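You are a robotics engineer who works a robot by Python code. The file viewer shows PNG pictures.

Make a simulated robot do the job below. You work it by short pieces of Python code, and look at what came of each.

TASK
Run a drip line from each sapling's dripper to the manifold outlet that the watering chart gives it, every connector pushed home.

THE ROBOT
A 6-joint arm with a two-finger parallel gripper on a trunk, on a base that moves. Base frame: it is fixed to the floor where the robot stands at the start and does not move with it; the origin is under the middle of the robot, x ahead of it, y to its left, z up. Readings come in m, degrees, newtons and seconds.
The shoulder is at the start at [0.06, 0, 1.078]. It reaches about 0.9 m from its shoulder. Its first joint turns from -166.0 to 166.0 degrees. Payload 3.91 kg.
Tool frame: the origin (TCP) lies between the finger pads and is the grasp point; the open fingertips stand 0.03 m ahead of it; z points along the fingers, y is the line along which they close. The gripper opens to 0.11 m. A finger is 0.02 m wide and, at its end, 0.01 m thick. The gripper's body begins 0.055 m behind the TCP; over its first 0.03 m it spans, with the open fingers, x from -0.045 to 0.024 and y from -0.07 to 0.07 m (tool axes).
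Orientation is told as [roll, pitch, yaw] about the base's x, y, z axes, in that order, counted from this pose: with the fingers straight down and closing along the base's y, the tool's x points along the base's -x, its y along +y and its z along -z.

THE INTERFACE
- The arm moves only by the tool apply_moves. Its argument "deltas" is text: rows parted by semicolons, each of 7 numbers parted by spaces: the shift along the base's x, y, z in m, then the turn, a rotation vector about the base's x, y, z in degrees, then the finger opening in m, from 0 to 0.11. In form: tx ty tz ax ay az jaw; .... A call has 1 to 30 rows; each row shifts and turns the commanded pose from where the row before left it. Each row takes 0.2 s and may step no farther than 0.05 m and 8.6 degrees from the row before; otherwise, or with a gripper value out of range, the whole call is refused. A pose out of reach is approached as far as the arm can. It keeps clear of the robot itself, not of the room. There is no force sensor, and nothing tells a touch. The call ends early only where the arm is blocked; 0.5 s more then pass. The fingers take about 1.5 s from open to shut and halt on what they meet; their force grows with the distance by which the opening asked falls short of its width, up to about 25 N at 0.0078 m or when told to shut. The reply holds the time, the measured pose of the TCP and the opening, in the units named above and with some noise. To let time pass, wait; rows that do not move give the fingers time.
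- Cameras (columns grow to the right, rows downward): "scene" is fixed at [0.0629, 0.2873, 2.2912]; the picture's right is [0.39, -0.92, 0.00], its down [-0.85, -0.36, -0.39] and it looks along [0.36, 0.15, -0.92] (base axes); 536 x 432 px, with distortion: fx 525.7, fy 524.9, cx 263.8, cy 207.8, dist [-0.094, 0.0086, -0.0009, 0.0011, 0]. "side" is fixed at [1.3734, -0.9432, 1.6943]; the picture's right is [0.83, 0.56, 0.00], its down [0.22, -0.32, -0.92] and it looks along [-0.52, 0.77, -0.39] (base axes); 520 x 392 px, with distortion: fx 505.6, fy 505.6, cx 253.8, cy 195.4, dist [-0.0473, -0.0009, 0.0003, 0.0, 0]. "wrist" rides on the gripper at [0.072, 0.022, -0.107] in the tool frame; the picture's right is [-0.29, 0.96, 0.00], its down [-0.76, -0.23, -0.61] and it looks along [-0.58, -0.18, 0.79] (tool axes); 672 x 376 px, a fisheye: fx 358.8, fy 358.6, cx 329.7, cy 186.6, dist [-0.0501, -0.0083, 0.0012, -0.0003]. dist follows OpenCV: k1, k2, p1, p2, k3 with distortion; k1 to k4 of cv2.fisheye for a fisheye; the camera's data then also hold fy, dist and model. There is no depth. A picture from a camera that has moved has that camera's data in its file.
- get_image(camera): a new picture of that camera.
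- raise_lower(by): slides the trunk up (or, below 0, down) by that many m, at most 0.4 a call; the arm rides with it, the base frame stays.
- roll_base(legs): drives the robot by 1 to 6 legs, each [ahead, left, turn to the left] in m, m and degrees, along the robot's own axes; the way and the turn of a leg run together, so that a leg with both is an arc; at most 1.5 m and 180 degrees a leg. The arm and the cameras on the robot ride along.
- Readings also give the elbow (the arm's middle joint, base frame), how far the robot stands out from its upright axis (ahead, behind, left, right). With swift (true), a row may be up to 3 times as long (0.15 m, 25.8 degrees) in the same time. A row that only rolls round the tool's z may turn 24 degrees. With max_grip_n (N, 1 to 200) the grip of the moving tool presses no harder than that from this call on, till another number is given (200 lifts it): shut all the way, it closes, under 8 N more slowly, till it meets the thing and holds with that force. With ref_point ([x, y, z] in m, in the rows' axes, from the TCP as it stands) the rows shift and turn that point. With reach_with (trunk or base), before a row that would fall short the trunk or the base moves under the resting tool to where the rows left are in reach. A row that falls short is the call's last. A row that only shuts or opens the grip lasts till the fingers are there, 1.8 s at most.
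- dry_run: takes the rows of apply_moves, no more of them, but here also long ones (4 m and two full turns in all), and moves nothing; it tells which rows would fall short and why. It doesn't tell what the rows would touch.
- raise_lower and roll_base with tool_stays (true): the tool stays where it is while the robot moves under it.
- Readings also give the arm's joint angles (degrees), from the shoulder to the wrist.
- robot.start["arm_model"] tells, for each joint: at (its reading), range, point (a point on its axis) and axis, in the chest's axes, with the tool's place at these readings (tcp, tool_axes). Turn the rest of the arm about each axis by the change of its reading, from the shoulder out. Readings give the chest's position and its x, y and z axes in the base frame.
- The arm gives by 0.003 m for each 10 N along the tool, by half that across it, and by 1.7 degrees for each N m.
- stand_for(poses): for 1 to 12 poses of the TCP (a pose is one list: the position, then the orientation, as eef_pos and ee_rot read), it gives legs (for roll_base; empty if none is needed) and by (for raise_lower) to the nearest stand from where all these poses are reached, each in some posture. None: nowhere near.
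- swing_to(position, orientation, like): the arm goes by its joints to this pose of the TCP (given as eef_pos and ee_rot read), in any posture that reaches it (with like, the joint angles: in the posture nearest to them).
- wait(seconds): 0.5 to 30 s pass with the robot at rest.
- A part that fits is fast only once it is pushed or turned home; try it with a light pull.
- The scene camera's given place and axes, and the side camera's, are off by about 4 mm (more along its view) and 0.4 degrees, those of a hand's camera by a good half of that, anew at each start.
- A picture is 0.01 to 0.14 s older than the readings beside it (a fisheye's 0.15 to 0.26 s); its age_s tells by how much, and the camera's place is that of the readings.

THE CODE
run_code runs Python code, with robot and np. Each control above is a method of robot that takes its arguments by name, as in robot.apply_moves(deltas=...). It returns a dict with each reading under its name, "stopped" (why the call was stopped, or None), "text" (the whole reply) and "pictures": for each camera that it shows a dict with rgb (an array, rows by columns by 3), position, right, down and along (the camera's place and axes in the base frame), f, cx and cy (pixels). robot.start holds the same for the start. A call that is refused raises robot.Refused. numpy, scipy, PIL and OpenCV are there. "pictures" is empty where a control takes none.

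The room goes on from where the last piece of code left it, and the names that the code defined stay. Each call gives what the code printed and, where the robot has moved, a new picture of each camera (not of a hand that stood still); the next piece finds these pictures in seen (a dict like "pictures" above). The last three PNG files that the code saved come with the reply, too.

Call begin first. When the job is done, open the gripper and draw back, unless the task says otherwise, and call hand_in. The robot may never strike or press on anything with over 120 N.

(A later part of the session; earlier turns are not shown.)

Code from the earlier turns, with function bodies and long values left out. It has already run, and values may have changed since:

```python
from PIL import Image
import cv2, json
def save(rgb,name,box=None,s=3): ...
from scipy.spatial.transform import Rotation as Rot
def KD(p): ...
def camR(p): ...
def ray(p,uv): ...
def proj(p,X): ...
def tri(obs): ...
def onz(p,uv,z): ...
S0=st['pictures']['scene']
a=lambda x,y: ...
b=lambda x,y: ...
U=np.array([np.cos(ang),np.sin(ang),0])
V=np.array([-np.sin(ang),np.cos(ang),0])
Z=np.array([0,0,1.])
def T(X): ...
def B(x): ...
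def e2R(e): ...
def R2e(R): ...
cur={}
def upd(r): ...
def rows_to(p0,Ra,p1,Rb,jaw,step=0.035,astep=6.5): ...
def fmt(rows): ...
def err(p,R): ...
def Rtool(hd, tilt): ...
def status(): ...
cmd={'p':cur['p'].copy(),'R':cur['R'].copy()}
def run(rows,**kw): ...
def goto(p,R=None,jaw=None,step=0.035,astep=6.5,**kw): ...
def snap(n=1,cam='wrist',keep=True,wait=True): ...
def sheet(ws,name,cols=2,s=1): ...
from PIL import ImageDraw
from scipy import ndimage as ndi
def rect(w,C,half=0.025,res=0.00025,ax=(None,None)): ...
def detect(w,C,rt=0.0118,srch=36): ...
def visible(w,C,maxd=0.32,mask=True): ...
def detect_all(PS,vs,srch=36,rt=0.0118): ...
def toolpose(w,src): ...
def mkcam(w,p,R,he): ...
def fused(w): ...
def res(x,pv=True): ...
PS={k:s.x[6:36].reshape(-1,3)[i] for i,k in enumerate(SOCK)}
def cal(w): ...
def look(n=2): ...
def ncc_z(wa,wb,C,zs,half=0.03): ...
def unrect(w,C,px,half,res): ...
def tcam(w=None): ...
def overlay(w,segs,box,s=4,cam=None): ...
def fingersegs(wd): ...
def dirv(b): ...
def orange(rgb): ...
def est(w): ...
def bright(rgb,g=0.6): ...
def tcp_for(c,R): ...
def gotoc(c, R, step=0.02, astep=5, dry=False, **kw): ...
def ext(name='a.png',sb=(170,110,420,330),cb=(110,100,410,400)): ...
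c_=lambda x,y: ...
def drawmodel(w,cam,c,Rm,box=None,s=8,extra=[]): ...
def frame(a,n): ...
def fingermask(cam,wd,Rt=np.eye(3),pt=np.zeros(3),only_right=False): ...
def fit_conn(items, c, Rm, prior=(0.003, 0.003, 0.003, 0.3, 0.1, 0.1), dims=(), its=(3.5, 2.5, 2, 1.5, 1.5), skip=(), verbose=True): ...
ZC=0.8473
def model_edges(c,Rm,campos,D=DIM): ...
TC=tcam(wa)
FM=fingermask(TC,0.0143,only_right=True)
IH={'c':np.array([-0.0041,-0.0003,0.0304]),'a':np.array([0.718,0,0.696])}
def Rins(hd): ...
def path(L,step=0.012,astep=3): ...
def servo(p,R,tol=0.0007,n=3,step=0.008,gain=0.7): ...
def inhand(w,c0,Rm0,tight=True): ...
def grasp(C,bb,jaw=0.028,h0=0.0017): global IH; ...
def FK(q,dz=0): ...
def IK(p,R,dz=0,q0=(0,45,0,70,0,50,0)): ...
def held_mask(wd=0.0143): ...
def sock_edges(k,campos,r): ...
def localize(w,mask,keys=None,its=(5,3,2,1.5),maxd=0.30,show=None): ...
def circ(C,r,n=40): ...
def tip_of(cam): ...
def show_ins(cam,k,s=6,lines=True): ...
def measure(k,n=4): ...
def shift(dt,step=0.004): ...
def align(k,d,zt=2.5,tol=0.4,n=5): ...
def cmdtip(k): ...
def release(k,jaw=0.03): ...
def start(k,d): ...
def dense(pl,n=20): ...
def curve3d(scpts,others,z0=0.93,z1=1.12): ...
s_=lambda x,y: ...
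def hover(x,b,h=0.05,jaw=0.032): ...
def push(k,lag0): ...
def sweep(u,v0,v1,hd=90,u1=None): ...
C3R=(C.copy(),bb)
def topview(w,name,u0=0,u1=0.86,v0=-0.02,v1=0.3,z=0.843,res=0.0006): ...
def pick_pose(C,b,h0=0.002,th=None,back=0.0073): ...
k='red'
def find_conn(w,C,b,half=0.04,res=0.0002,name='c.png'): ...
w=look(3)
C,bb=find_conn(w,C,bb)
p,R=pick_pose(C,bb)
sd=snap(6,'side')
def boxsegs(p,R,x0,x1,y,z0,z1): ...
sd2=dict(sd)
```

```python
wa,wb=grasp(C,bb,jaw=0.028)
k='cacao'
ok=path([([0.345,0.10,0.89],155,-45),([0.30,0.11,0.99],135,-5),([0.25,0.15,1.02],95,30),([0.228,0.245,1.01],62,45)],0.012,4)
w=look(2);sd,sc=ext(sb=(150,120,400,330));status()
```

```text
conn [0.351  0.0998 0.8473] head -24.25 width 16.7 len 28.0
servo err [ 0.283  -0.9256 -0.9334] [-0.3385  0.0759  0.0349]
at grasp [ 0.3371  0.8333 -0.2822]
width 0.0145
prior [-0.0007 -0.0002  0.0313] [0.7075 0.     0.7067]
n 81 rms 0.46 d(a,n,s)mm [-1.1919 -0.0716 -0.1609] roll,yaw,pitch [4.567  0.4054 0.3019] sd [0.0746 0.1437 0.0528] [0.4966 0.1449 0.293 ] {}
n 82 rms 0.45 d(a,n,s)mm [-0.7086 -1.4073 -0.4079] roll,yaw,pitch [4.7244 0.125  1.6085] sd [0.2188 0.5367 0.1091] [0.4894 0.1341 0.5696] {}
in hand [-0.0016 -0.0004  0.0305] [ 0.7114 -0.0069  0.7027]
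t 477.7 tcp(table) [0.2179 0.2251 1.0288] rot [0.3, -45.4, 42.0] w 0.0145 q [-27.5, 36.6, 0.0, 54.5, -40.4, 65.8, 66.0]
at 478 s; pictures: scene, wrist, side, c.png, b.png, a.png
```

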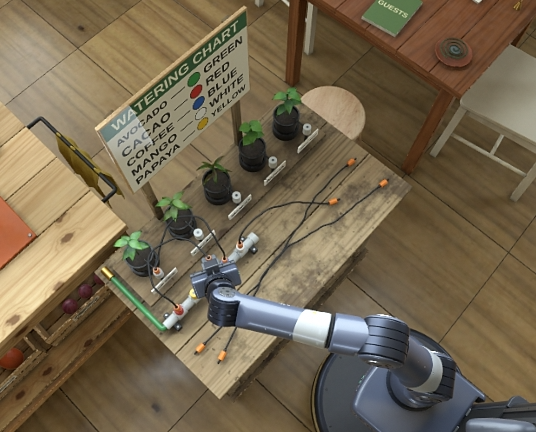

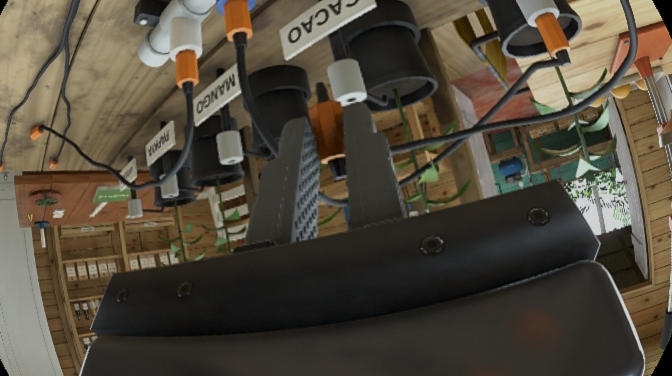

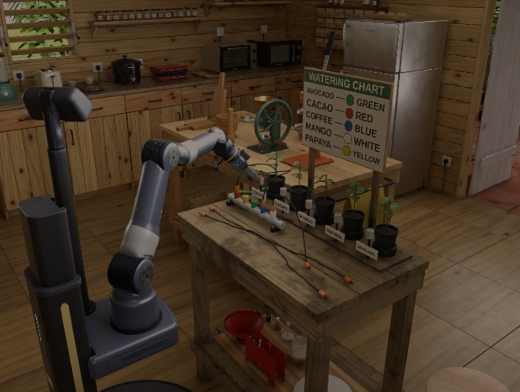

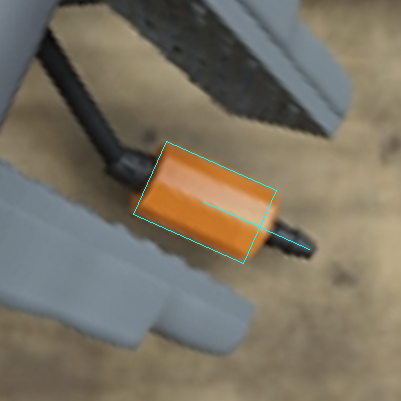

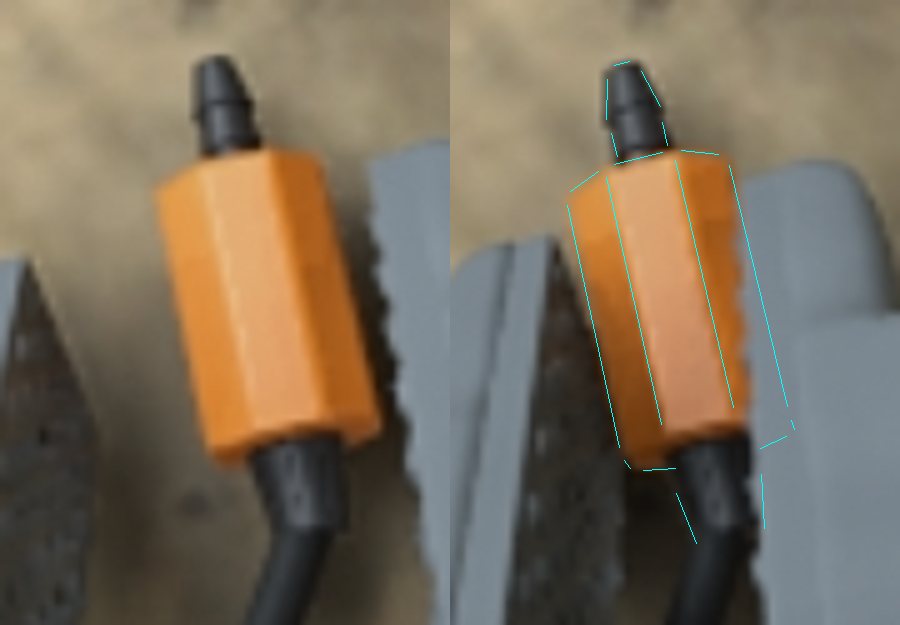

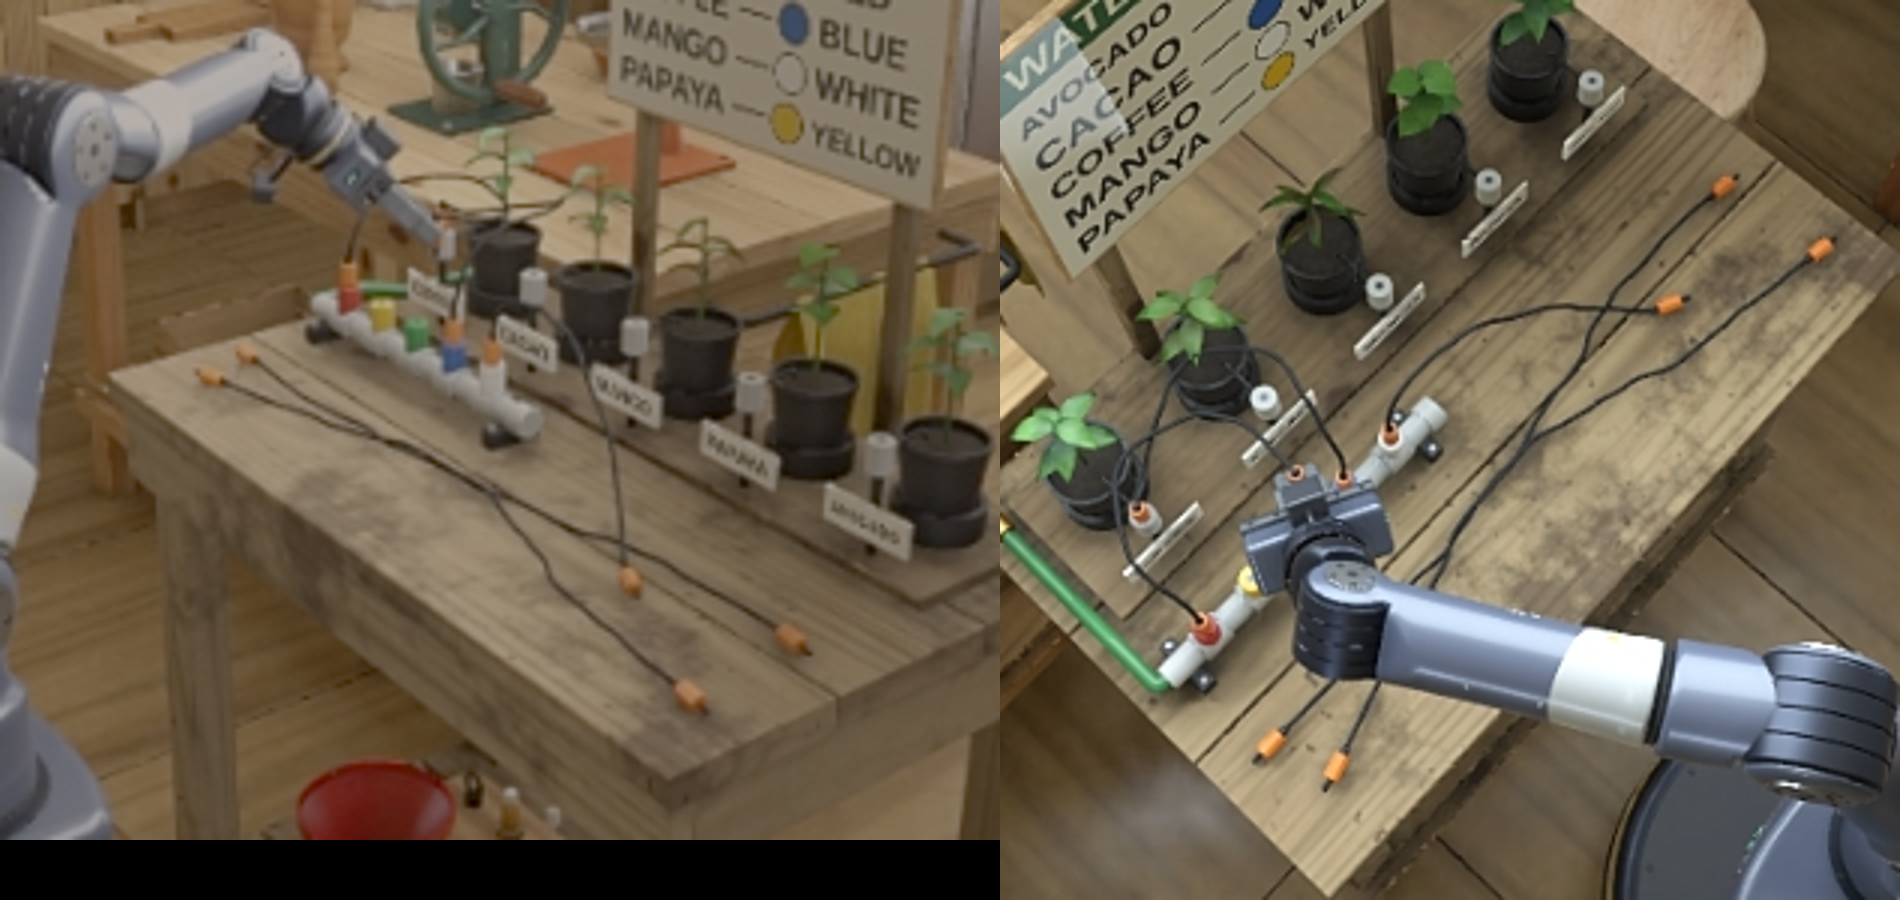

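```python
gotoc(PS[k]+Z*(0.0244+0.012)-dirv(60)*0.04,Rins(60),step=0.008)
gotoc(PS[k]+Z*(0.0244+0.010),Rins(60),step=0.006)
cam,d=measure(k);inhand(cam,IH['c'],IH['R'])
sheet([show_ins(cam,k,4),show_ins(cam,k,4,lines=False)],'c.png');sd,sc=ext(sb=(150,120,400,330));status()
```

```text
loc n 83 med 0.28 dp [ 0.1 -0.2 -0.2] dr [-0.12  0.15  0.04] r 12.03
tip-socket (u,v,z) mm [-0.04 -0.46  8.01] axis [-0.002 -0.003 -1.   ] w 0.0145
n 80 rms 0.36 d(a,n,s)mm [ 0.0358 -0.0549  0.1462] roll,yaw,pitch [-0.0659  0.0356  0.1128] sd [0.0711 0.1432 0.0403] [0.4313 0.1239 0.2879] {}
t 482.6 tcp(table) [0.258  0.3142 1.0099] rot [0.5, -45.3, 39.7] w 0.0145 q [-20.3, 49.8, 0.0, 35.4, -36.8, 67.1, 57.7]
at 483 s; pictures: scene, wrist, side, c.png, a.png
```

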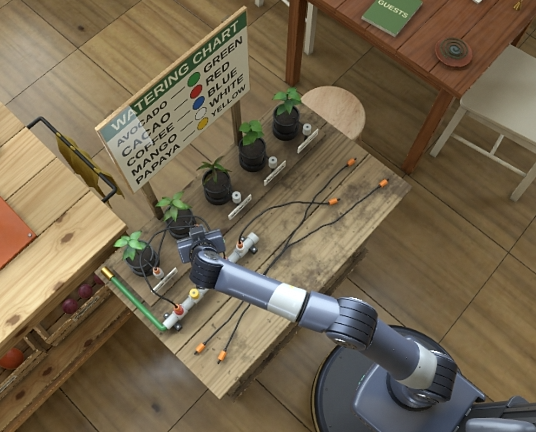

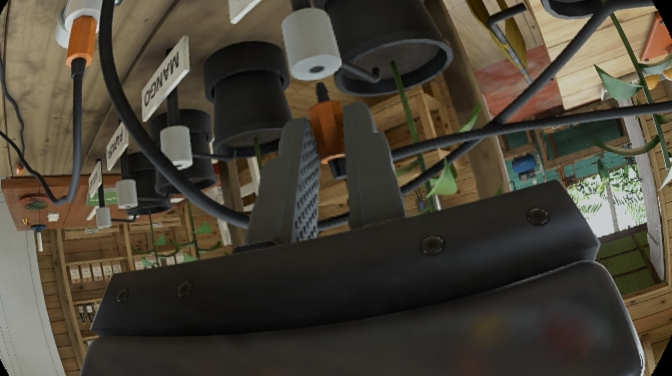

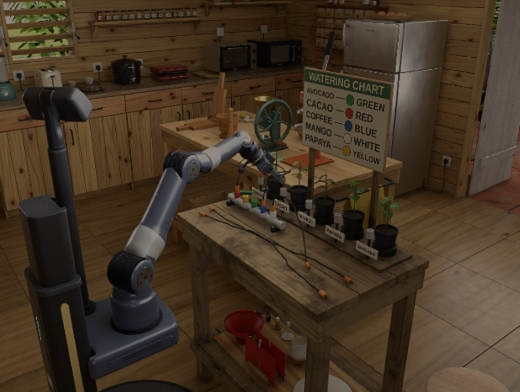

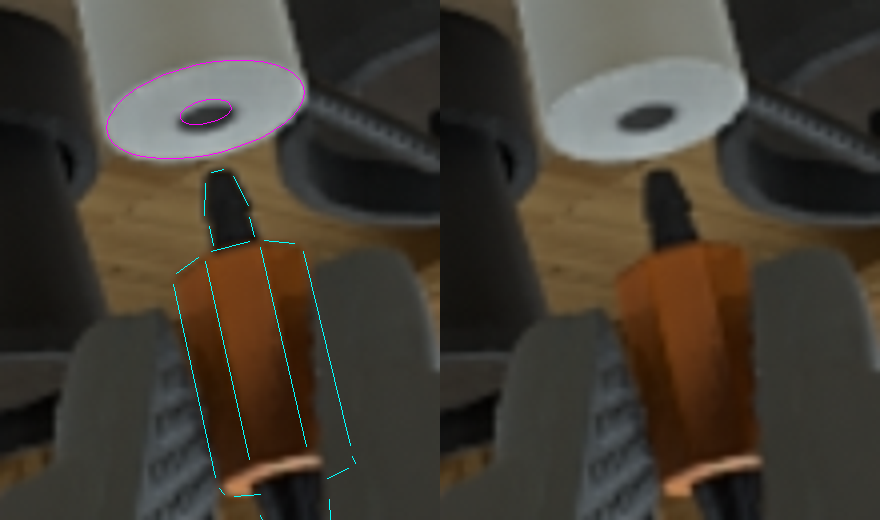

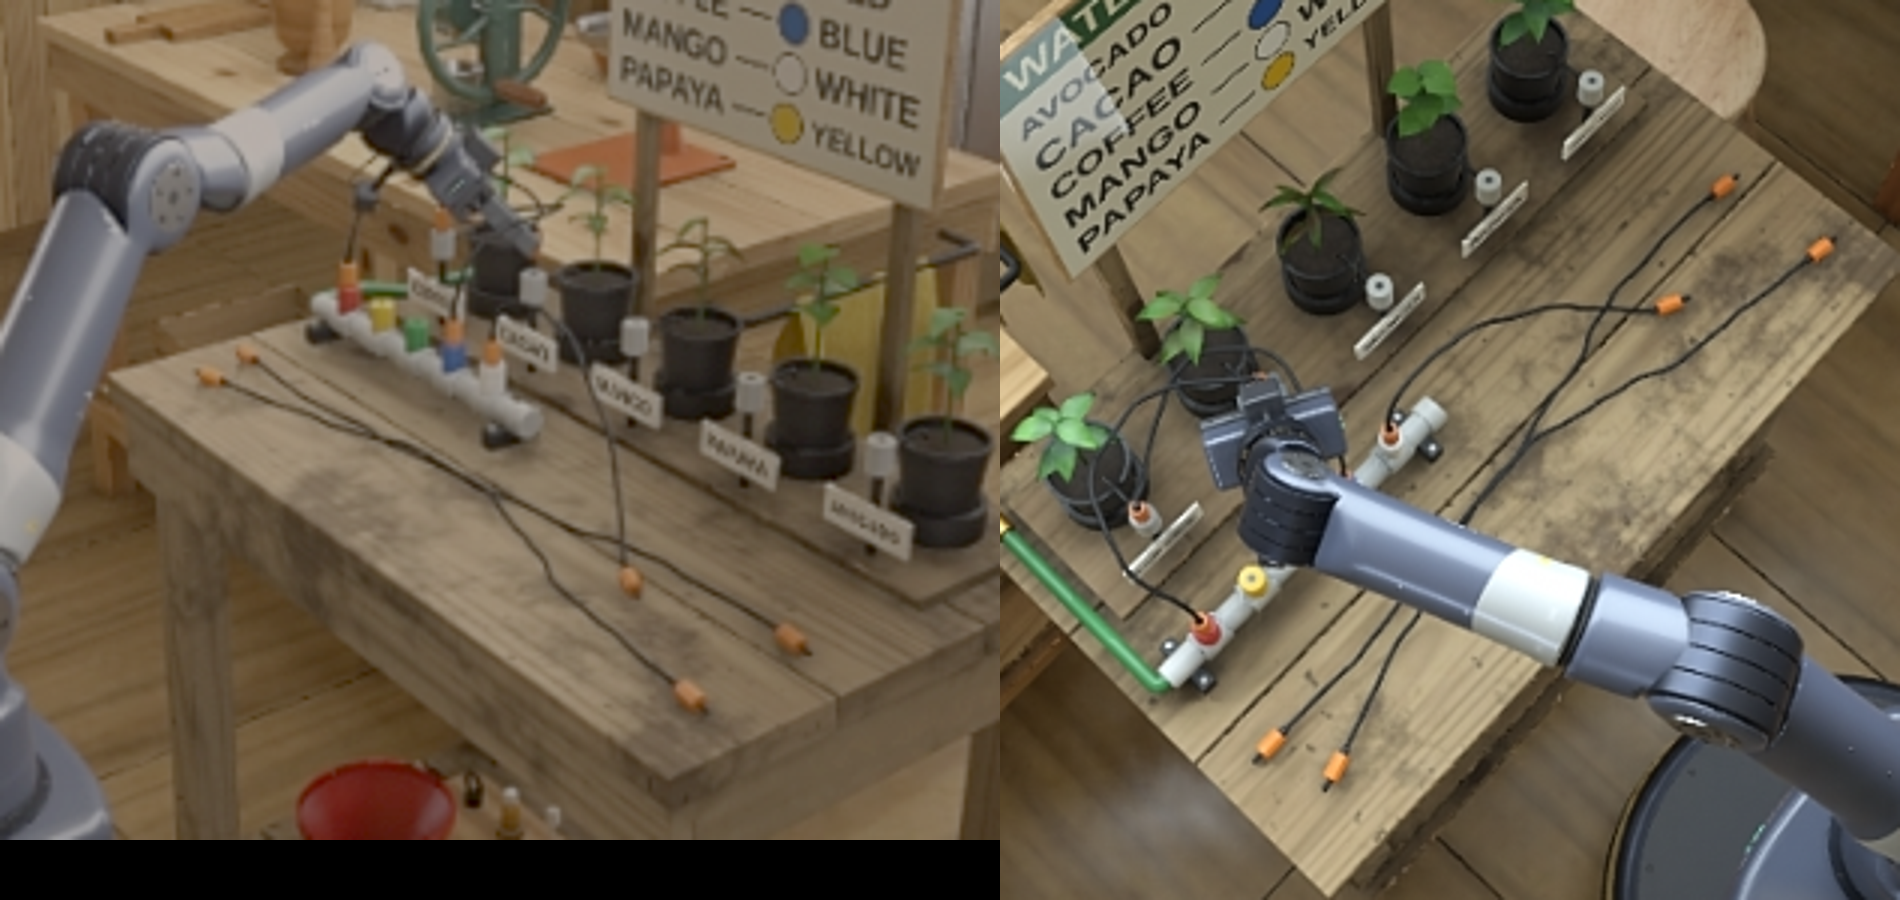

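```python
cam,d,lag0=start(k,d)
if d[2]<-1.3: ok=push(k,lag0)
```

```text
loc n 89 med 0.28 dp [ 0.2 -0.  -0.2] dr [-0.05  0.1   0.04] r 12.16
tip-socket (u,v,z) mm [ 0.27 -0.06  2.72] axis [-0.001 -0.001 -1.   ] w 0.0145
 loc n 95 med 0.30 dp [ 0.1 -0.  -0. ] dr [-0.04  0.08  0.08] r 12.12
tip-socket (u,v,z) mm [ 0.15 -0.17 -2.61] axis [-0.002  0.003 -1.   ] w 0.0145
lag -1.7715061069887295 -0.886433232001993
 loc n 82 med 0.26 dp [ 0.  -0.2 -0. ] dr [-0.06  0.03  0.05] r 12.14
tip-socket (u,v,z) mm [ 0.15 -0.2  -5.08] axis [-0.     0.002 -1.   ] w 0.0145
    lag 1.4
 loc n 88 med 0.32 dp [0.3 0.3 0.3] dr [-0.03  0.    0.12] r 12.01
tip-socket (u,v,z) mm [ 0.36 -0.02 -6.06] axis [ 0.001  0.003 -1.   ] w 0.0145
    lag 3.4
 loc n 91 med 0.28 dp [ 0.3 -0.1 -0. ] dr [-0.03  0.01  0.08] r 12.07
tip-socket (u,v,z) mm [ 0.38  0.12 -7.39] axis [ 0.001  0.011 -1.   ] w 0.0145
    lag 5.1
 loc n 92 med 0.27 dp [ 0.8 -0.3  0.9] dr [-0.01 -0.11  0.01] r 12.04
tip-socket (u,v,z) mm [ 0.36  0.08 -7.99] axis [ 0.004  0.012 -1.   ] w 0.0145
    lag 6.5
 loc n 81 med 0.29 dp [ 0.3 -0.2  0.4] dr [-0.06 -0.13  0.08] r 12.11
tip-socket (u,v,z) mm [  0.29  -0.08 -11.71] axis [ 0.004  0.008 -1.   ] w 0.0145
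    lag 4.8
 loc n 80 med 0.29 dp [-0.3 -0.2  0.6] dr [-0.07 -0.04  0.07] r 12.10
tip-socket (u,v,z) mm [  0.14  -0.2  -12.22] axis [ 0.004  0.01  -1.   ] w 0.0145
    lag 6.3
 loc n 80 med 0.31 dp [0.2 0.2 0.8] dr [-0.03 -0.05  0.11] r 12.08
tip-socket (u,v,z) mm [  0.2   -0.13 -12.25] axis [ 0.006  0.013 -1.   ] w 0.0145
    lag 8.2
 loc n 83 med 0.29 dp [-0.1  0.2 -0.7] dr [-0.11  0.06  0.13] r 12.15
tip-socket (u,v,z) mm [ -0.13  -0.6  -11.73] axis [-0.001 -0.006 -1.   ] w 0.0145
 loc n 79 med 0.26 dp [ 0.1 -0.3  0.2] dr [-0.05 -0.06  0.02] r 12.11
tip-socket (u,v,z) mm [  0.3   -0.04 -12.27] axis [ 0.005  0.009 -1.   ] w 0.0145
seated and holds: True
at 497 s; pictures: scene, wrist, side, b.png, c.png
```

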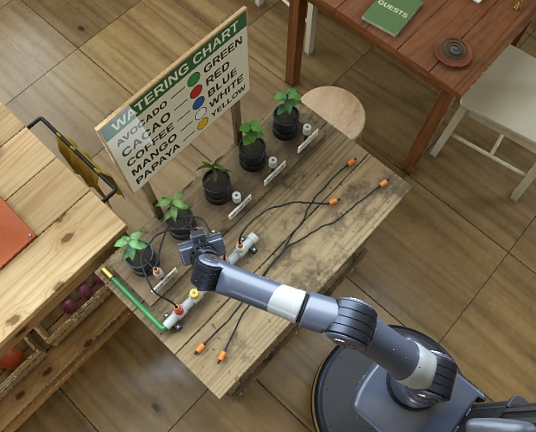

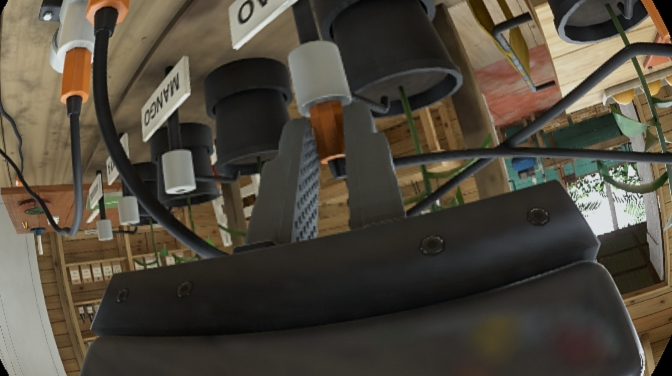

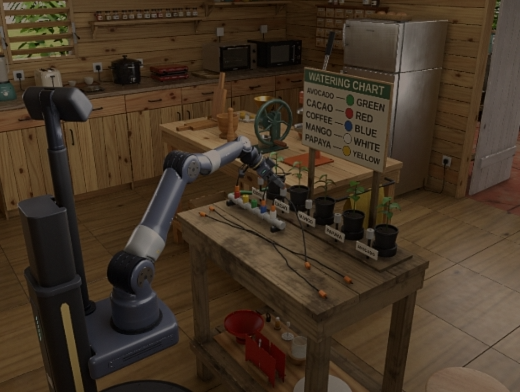

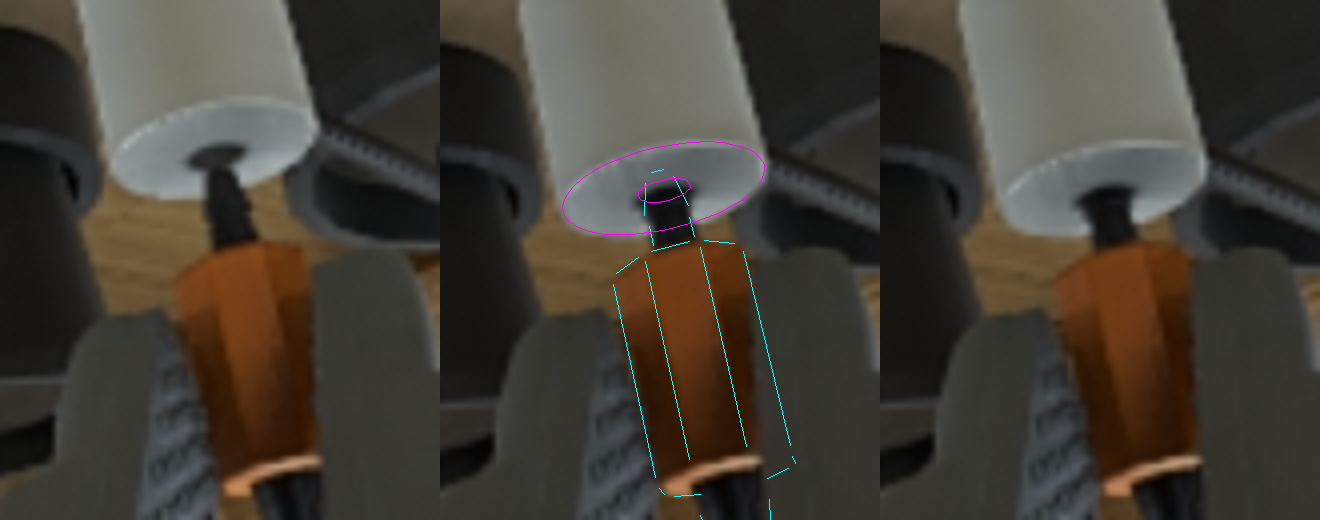

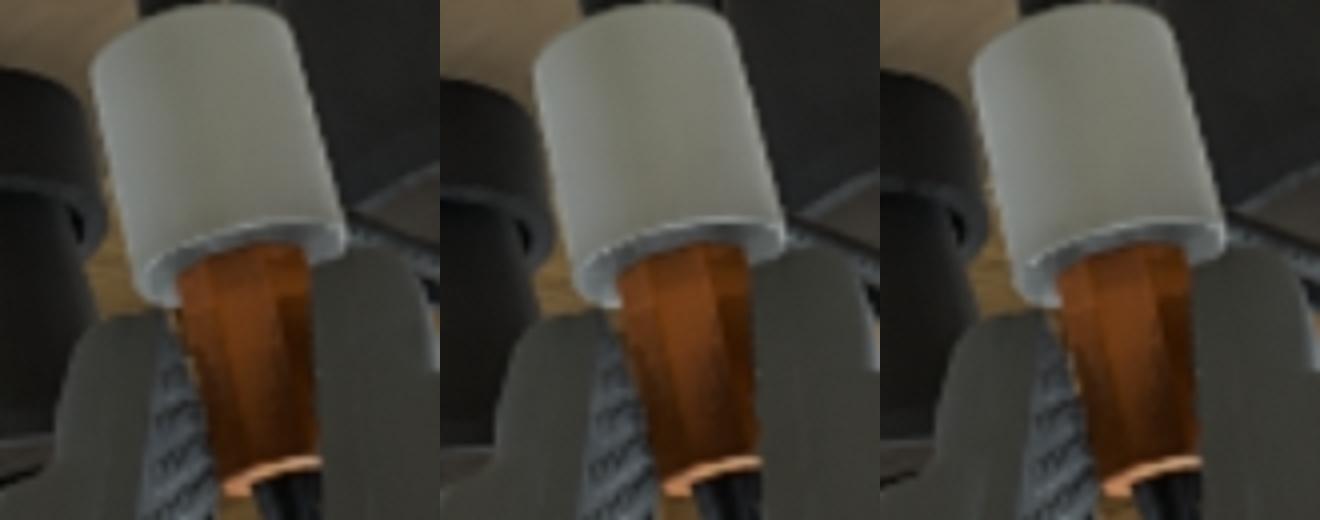

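```python
w=release(k,0.026);save(w['rgb'],'b.png',(240,20,420,200),3)
goto(cmd['p']-dirv(65)*0.08+Z*0.04,step=0.02)
goto(B([0.30,0.10,1.08]),Rtool(90,30),jaw=0.05)
sd,sc=ext(sb=(150,120,400,330))
goto(B([0.50,0.08,1.06]),Rtool(125,0))
goto(B([0.615,0.14,0.95]),Rtool(155,-35),jaw=0.05)
w=look(3);C,bb=find_conn(w,*C3R);status()
```

```text
conn [0.6297 0.1443 0.8473] head -25.75 width 16.9 len 26.3
t 509.3 tcp(table) [0.6162 0.1403 0.9461] rot [0.4, 34.8, 135.2] w 0.0506 q [11.9, 45.1, 0.0, 50.3, -33.7, 93.9, -75.2]
at 509 s; pictures: scene, wrist, side, b.png, a.png, c.png
```

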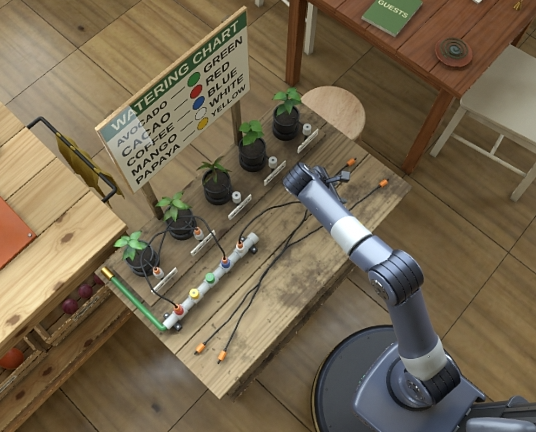

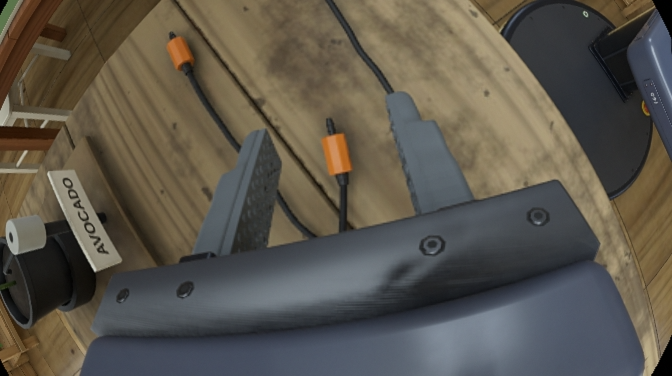

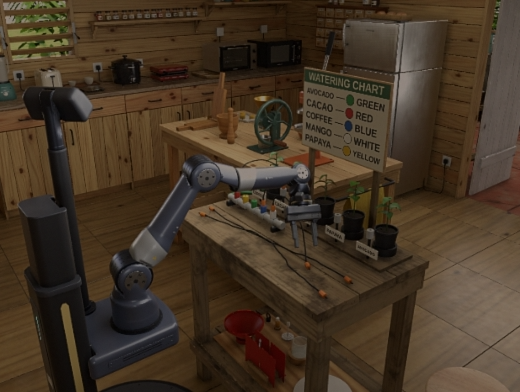

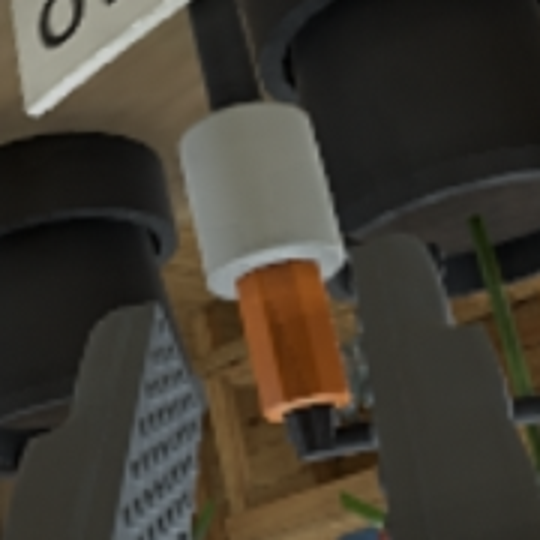

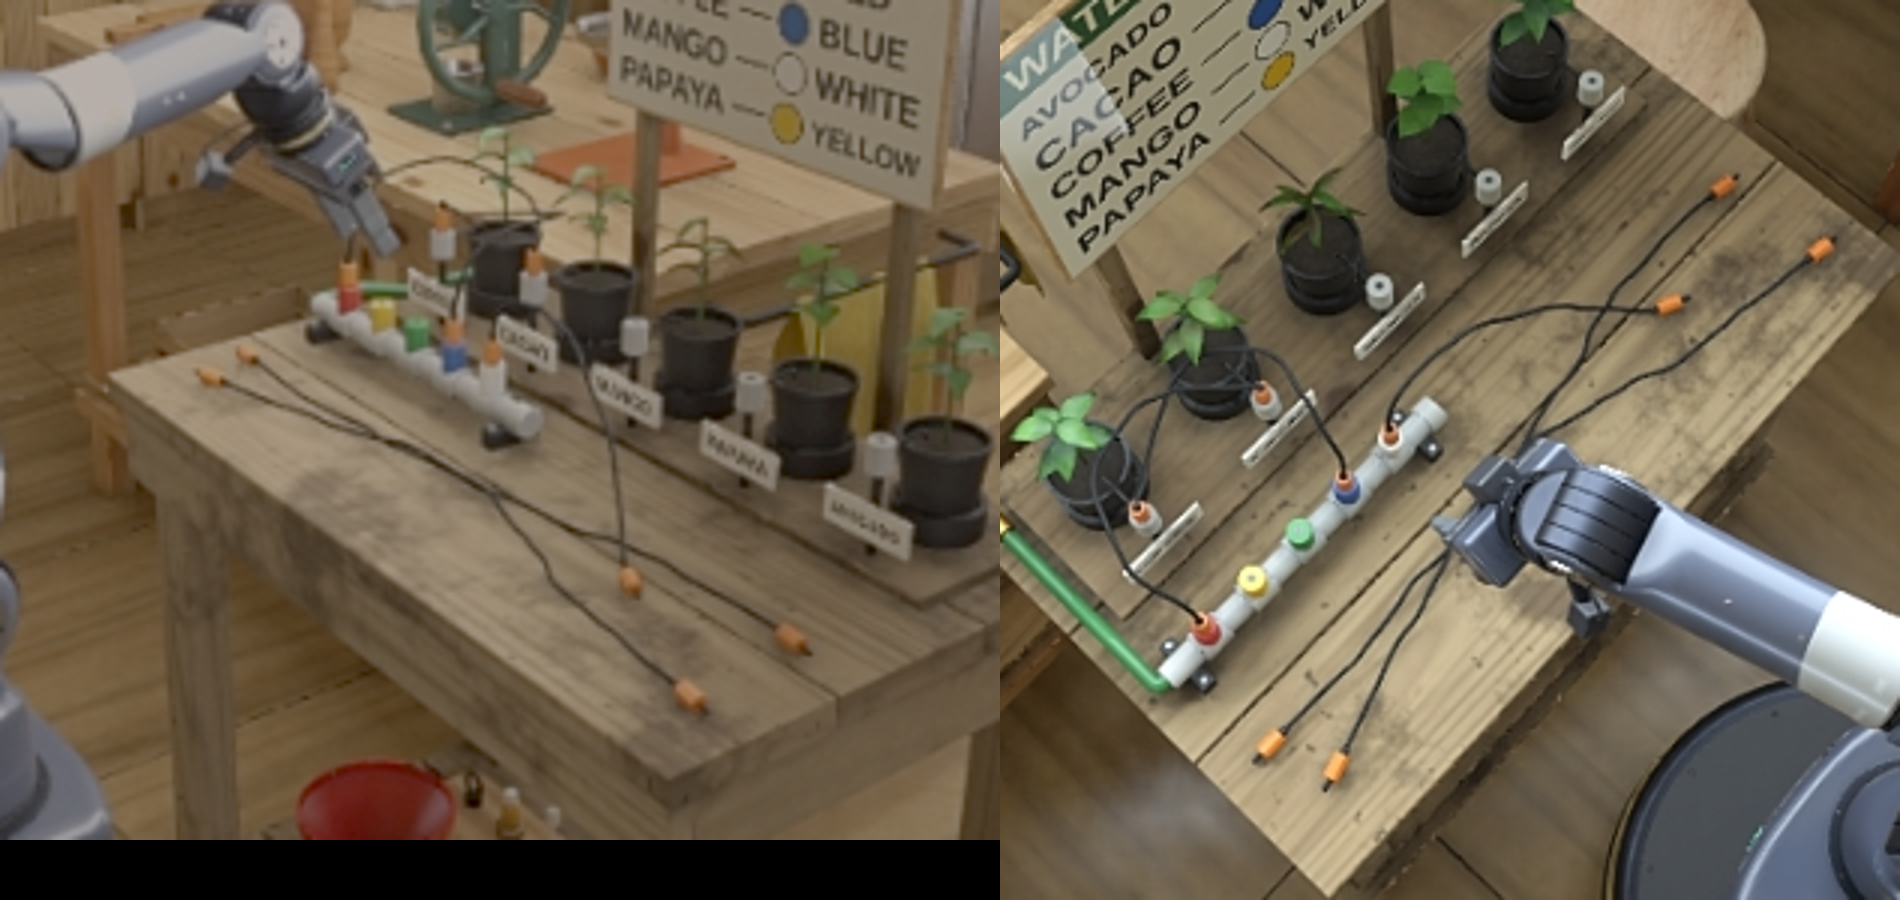

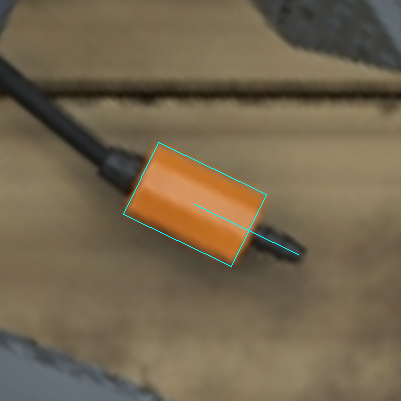

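```python
wa,wb=grasp(C,bb,jaw=0.028)
k='mango'
ok=path([([0.615,0.15,0.90],155,-45),([0.54,0.17,1.03],135,0),([0.46,0.21,1.07],115,35),([0.435,0.285,1.03],108,45)],0.012,4)
w=look(2);sd,sc=ext(sb=(150,120,400,330));status()
```

```text
conn [0.6324 0.1473 0.8473] head -26.25 width 17.0 len 28.0
servo err [-0.6779 -0.5493 -1.0079] [-0.0618 -0.0673 -0.1451]
at grasp [-0.4541 -0.6085  0.7972]
width 0.0143
prior [-0.0014 -0.0002  0.0319] [0.7057 0.     0.7085]
n 57 rms 0.49 d(a,n,s)mm [-1.2269  0.0839  0.6429] roll,yaw,pitch [-5.7247  1.9142  0.7204] sd [0.0848 0.1477 0.0507] [0.7422 0.158  0.3031] {}
n 57 rms 0.49 d(a,n,s)mm [ 2.677  -8.9617 -0.9149] roll,yaw,pitch [-4.3808  0.0689  6.3983] sd [0.2974 0.7237 0.1349] [0.8002 0.1614 0.7287] {}
in hand [-0.0023  0.0004  0.031 ] [ 0.7129 -0.034   0.7004]
t 526.1 tcp(table) [0.4437 0.2629 1.0472] rot [0.0, -45.3, 88.1] w 0.0143 q [10.9, 31.4, 0.0, 59.1, 25.5, 50.7, -37.3]
at 526 s; pictures: scene, wrist, side, c.png, b.png, a.png
```

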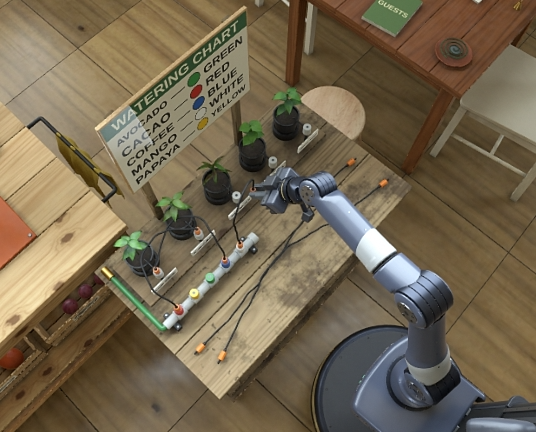

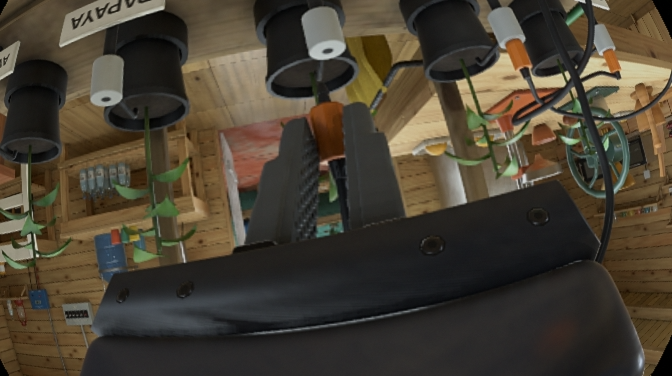

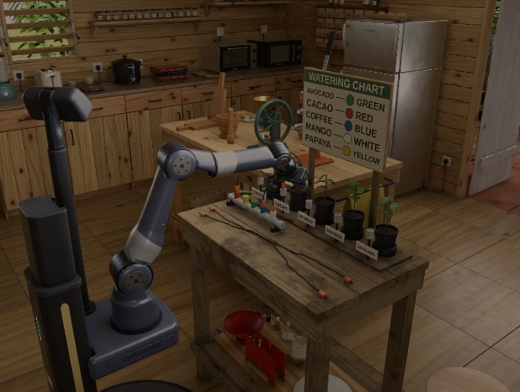

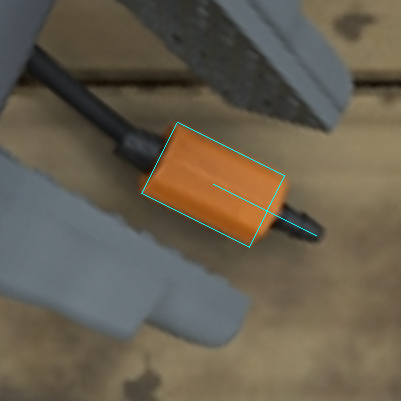

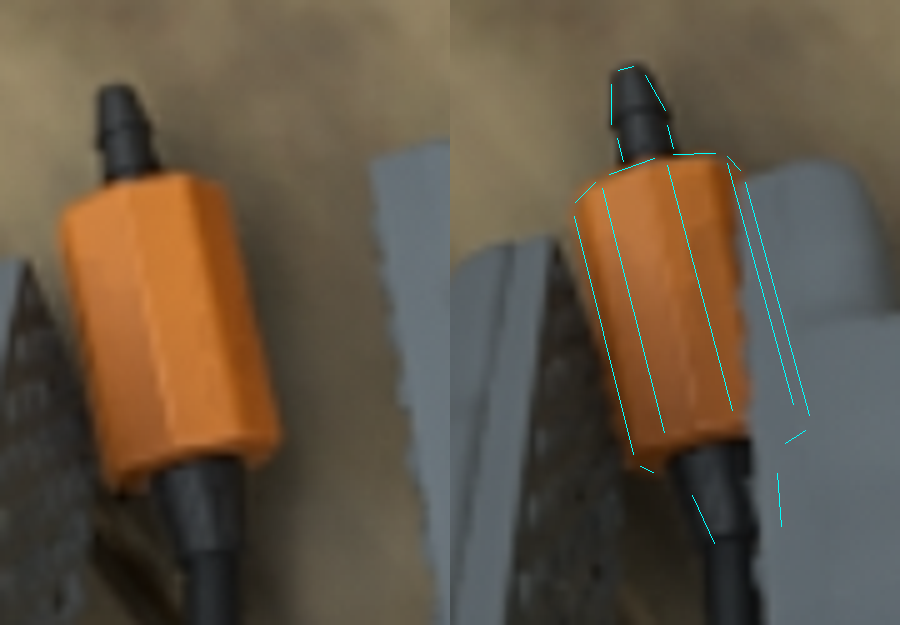

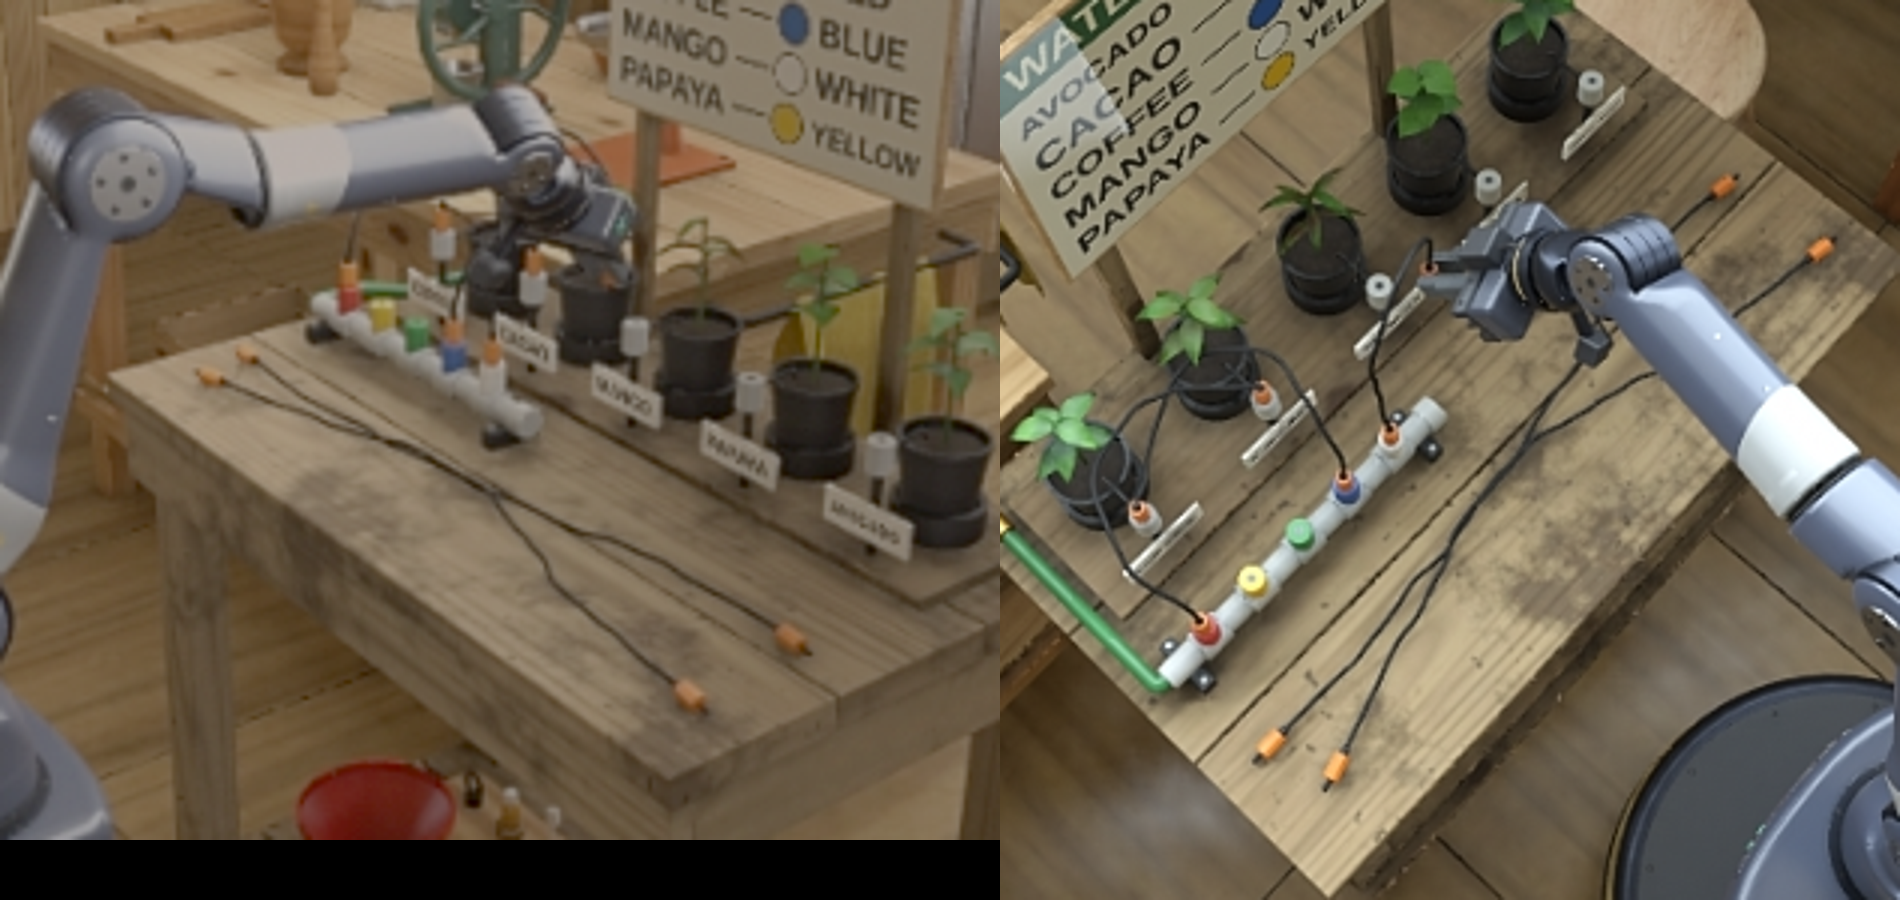

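```python
w=look(6)
c0=np.array([-0.0022,-0.0002,0.031]);R0t=frame(np.array([0.707,0,0.707]),np.array([0.707,0,-0.707]))
tiles=[]
for im in (wb,w):
    for roll in (-22,-11,11,22):
        Rr=R0t@Rot.from_rotvec([np.radians(roll),0,0]).as_matrix()
        c1,R1=fit_conn([(im,TC,FM)],c0,Rr,prior=(0.003,0.0004,0.0004,0.15,0.02,0.02));print('   ',roll,c1,R1[:,0],np.degrees(np.arctan2(R1[:,1]@R0t[:,2],R1[:,1]@R0t[:,1])))
        if roll in(-22,22): tiles.append(drawmodel(im,TC,c1,R1,(295,75,365,190),5))
    tiles.append(overlay(im,[],(295,75,365,190),5))
sheet(tiles,'a.png',cols=3)
```

```text
n 82 rms 0.44 d(a,n,s)mm [-0.1496  0.1853  0.0566] roll,yaw,pitch [ 4.7361 -0.9473  1.3024] sd [0.134  0.2764 0.1798] [0.4344 0.2763 0.4635] {}
    -22 [-0.0022 -0.0002  0.0308] [0.7259 0.0079 0.6878] -17.27400949965919
n 84 rms 0.44 d(a,n,s)mm [-0.1233  0.159   0.0054] roll,yaw,pitch [-6.2364 -0.8228  1.4112] sd [0.1286 0.2964 0.122 ] [0.4196 0.2314 0.4749] {}
    -11 [-0.0022 -0.0002  0.0308] [0.7262 0.0079 0.6875] -17.247555607955423
n 77 rms 0.48 d(a,n,s)mm [-0.0879  0.2402  0.415 ] roll,yaw,pitch [13.4545  1.482   1.4382] sd [0.1381 0.3358 0.0426] [0.4932 0.1753 0.5093] {}
    11 [-0.0022  0.0003  0.0308] [ 0.7291 -0.017   0.6842] 24.473811217742476
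n 82 rms 0.44 d(a,n,s)mm [-0.1453  0.1751 -0.0793] roll,yaw,pitch [5.7787 0.268  1.5637] sd [0.1334 0.3205 0.0732] [0.4284 0.1984 0.5009] {}
    22 [-0.0022 -0.0002  0.0308] [0.7257 0.0072 0.6879] 27.783731990436497
n 79 rms 0.50 d(a,n,s)mm [-0.3514  0.3999  0.2359] roll,yaw,pitch [-3.1786 -1.6717  1.3592] sd [0.1426 0.2899 0.1859] [0.3918 0.374  0.561 ] {}
    -22 [-0.0021 -0.0001  0.0304] [0.7302 0.0172 0.683 ] -25.19857145074779
n 77 rms 0.51 d(a,n,s)mm [-0.3675  0.4768  0.1678] roll,yaw,pitch [-14.0361  -1.5894   1.5315] sd [0.142  0.3188 0.1284] [0.4103 0.3228 0.5923] {}
    -11 [-0.0021 -0.0001  0.0304] [0.7306 0.0181 0.6826] -25.058146860059388
n 82 rms 0.52 d(a,n,s)mm [-0.3973  0.5096 -0.0222] roll,yaw,pitch [ 8.8415 -0.4121  2.3466] sd [0.1427 0.3426 0.03  ] [0.3912 0.1479 0.6528] {}
    11 [-0.0021 -0.0001  0.0304] [0.733  0.0178 0.68  ] 19.83806626416302
n 79 rms 0.50 d(a,n,s)mm [-0.3679  0.441  -0.1227] roll,yaw,pitch [-2.3343 -0.1722  2.372 ] sd [0.1428 0.3366 0.0746] [0.4012 0.1858 0.6536] {}
    22 [-0.0021 -0.0001  0.0304] [0.7331 0.0175 0.6799] 19.66084692325638
at 527 s; pictures: scene, wrist, side, a.png
```

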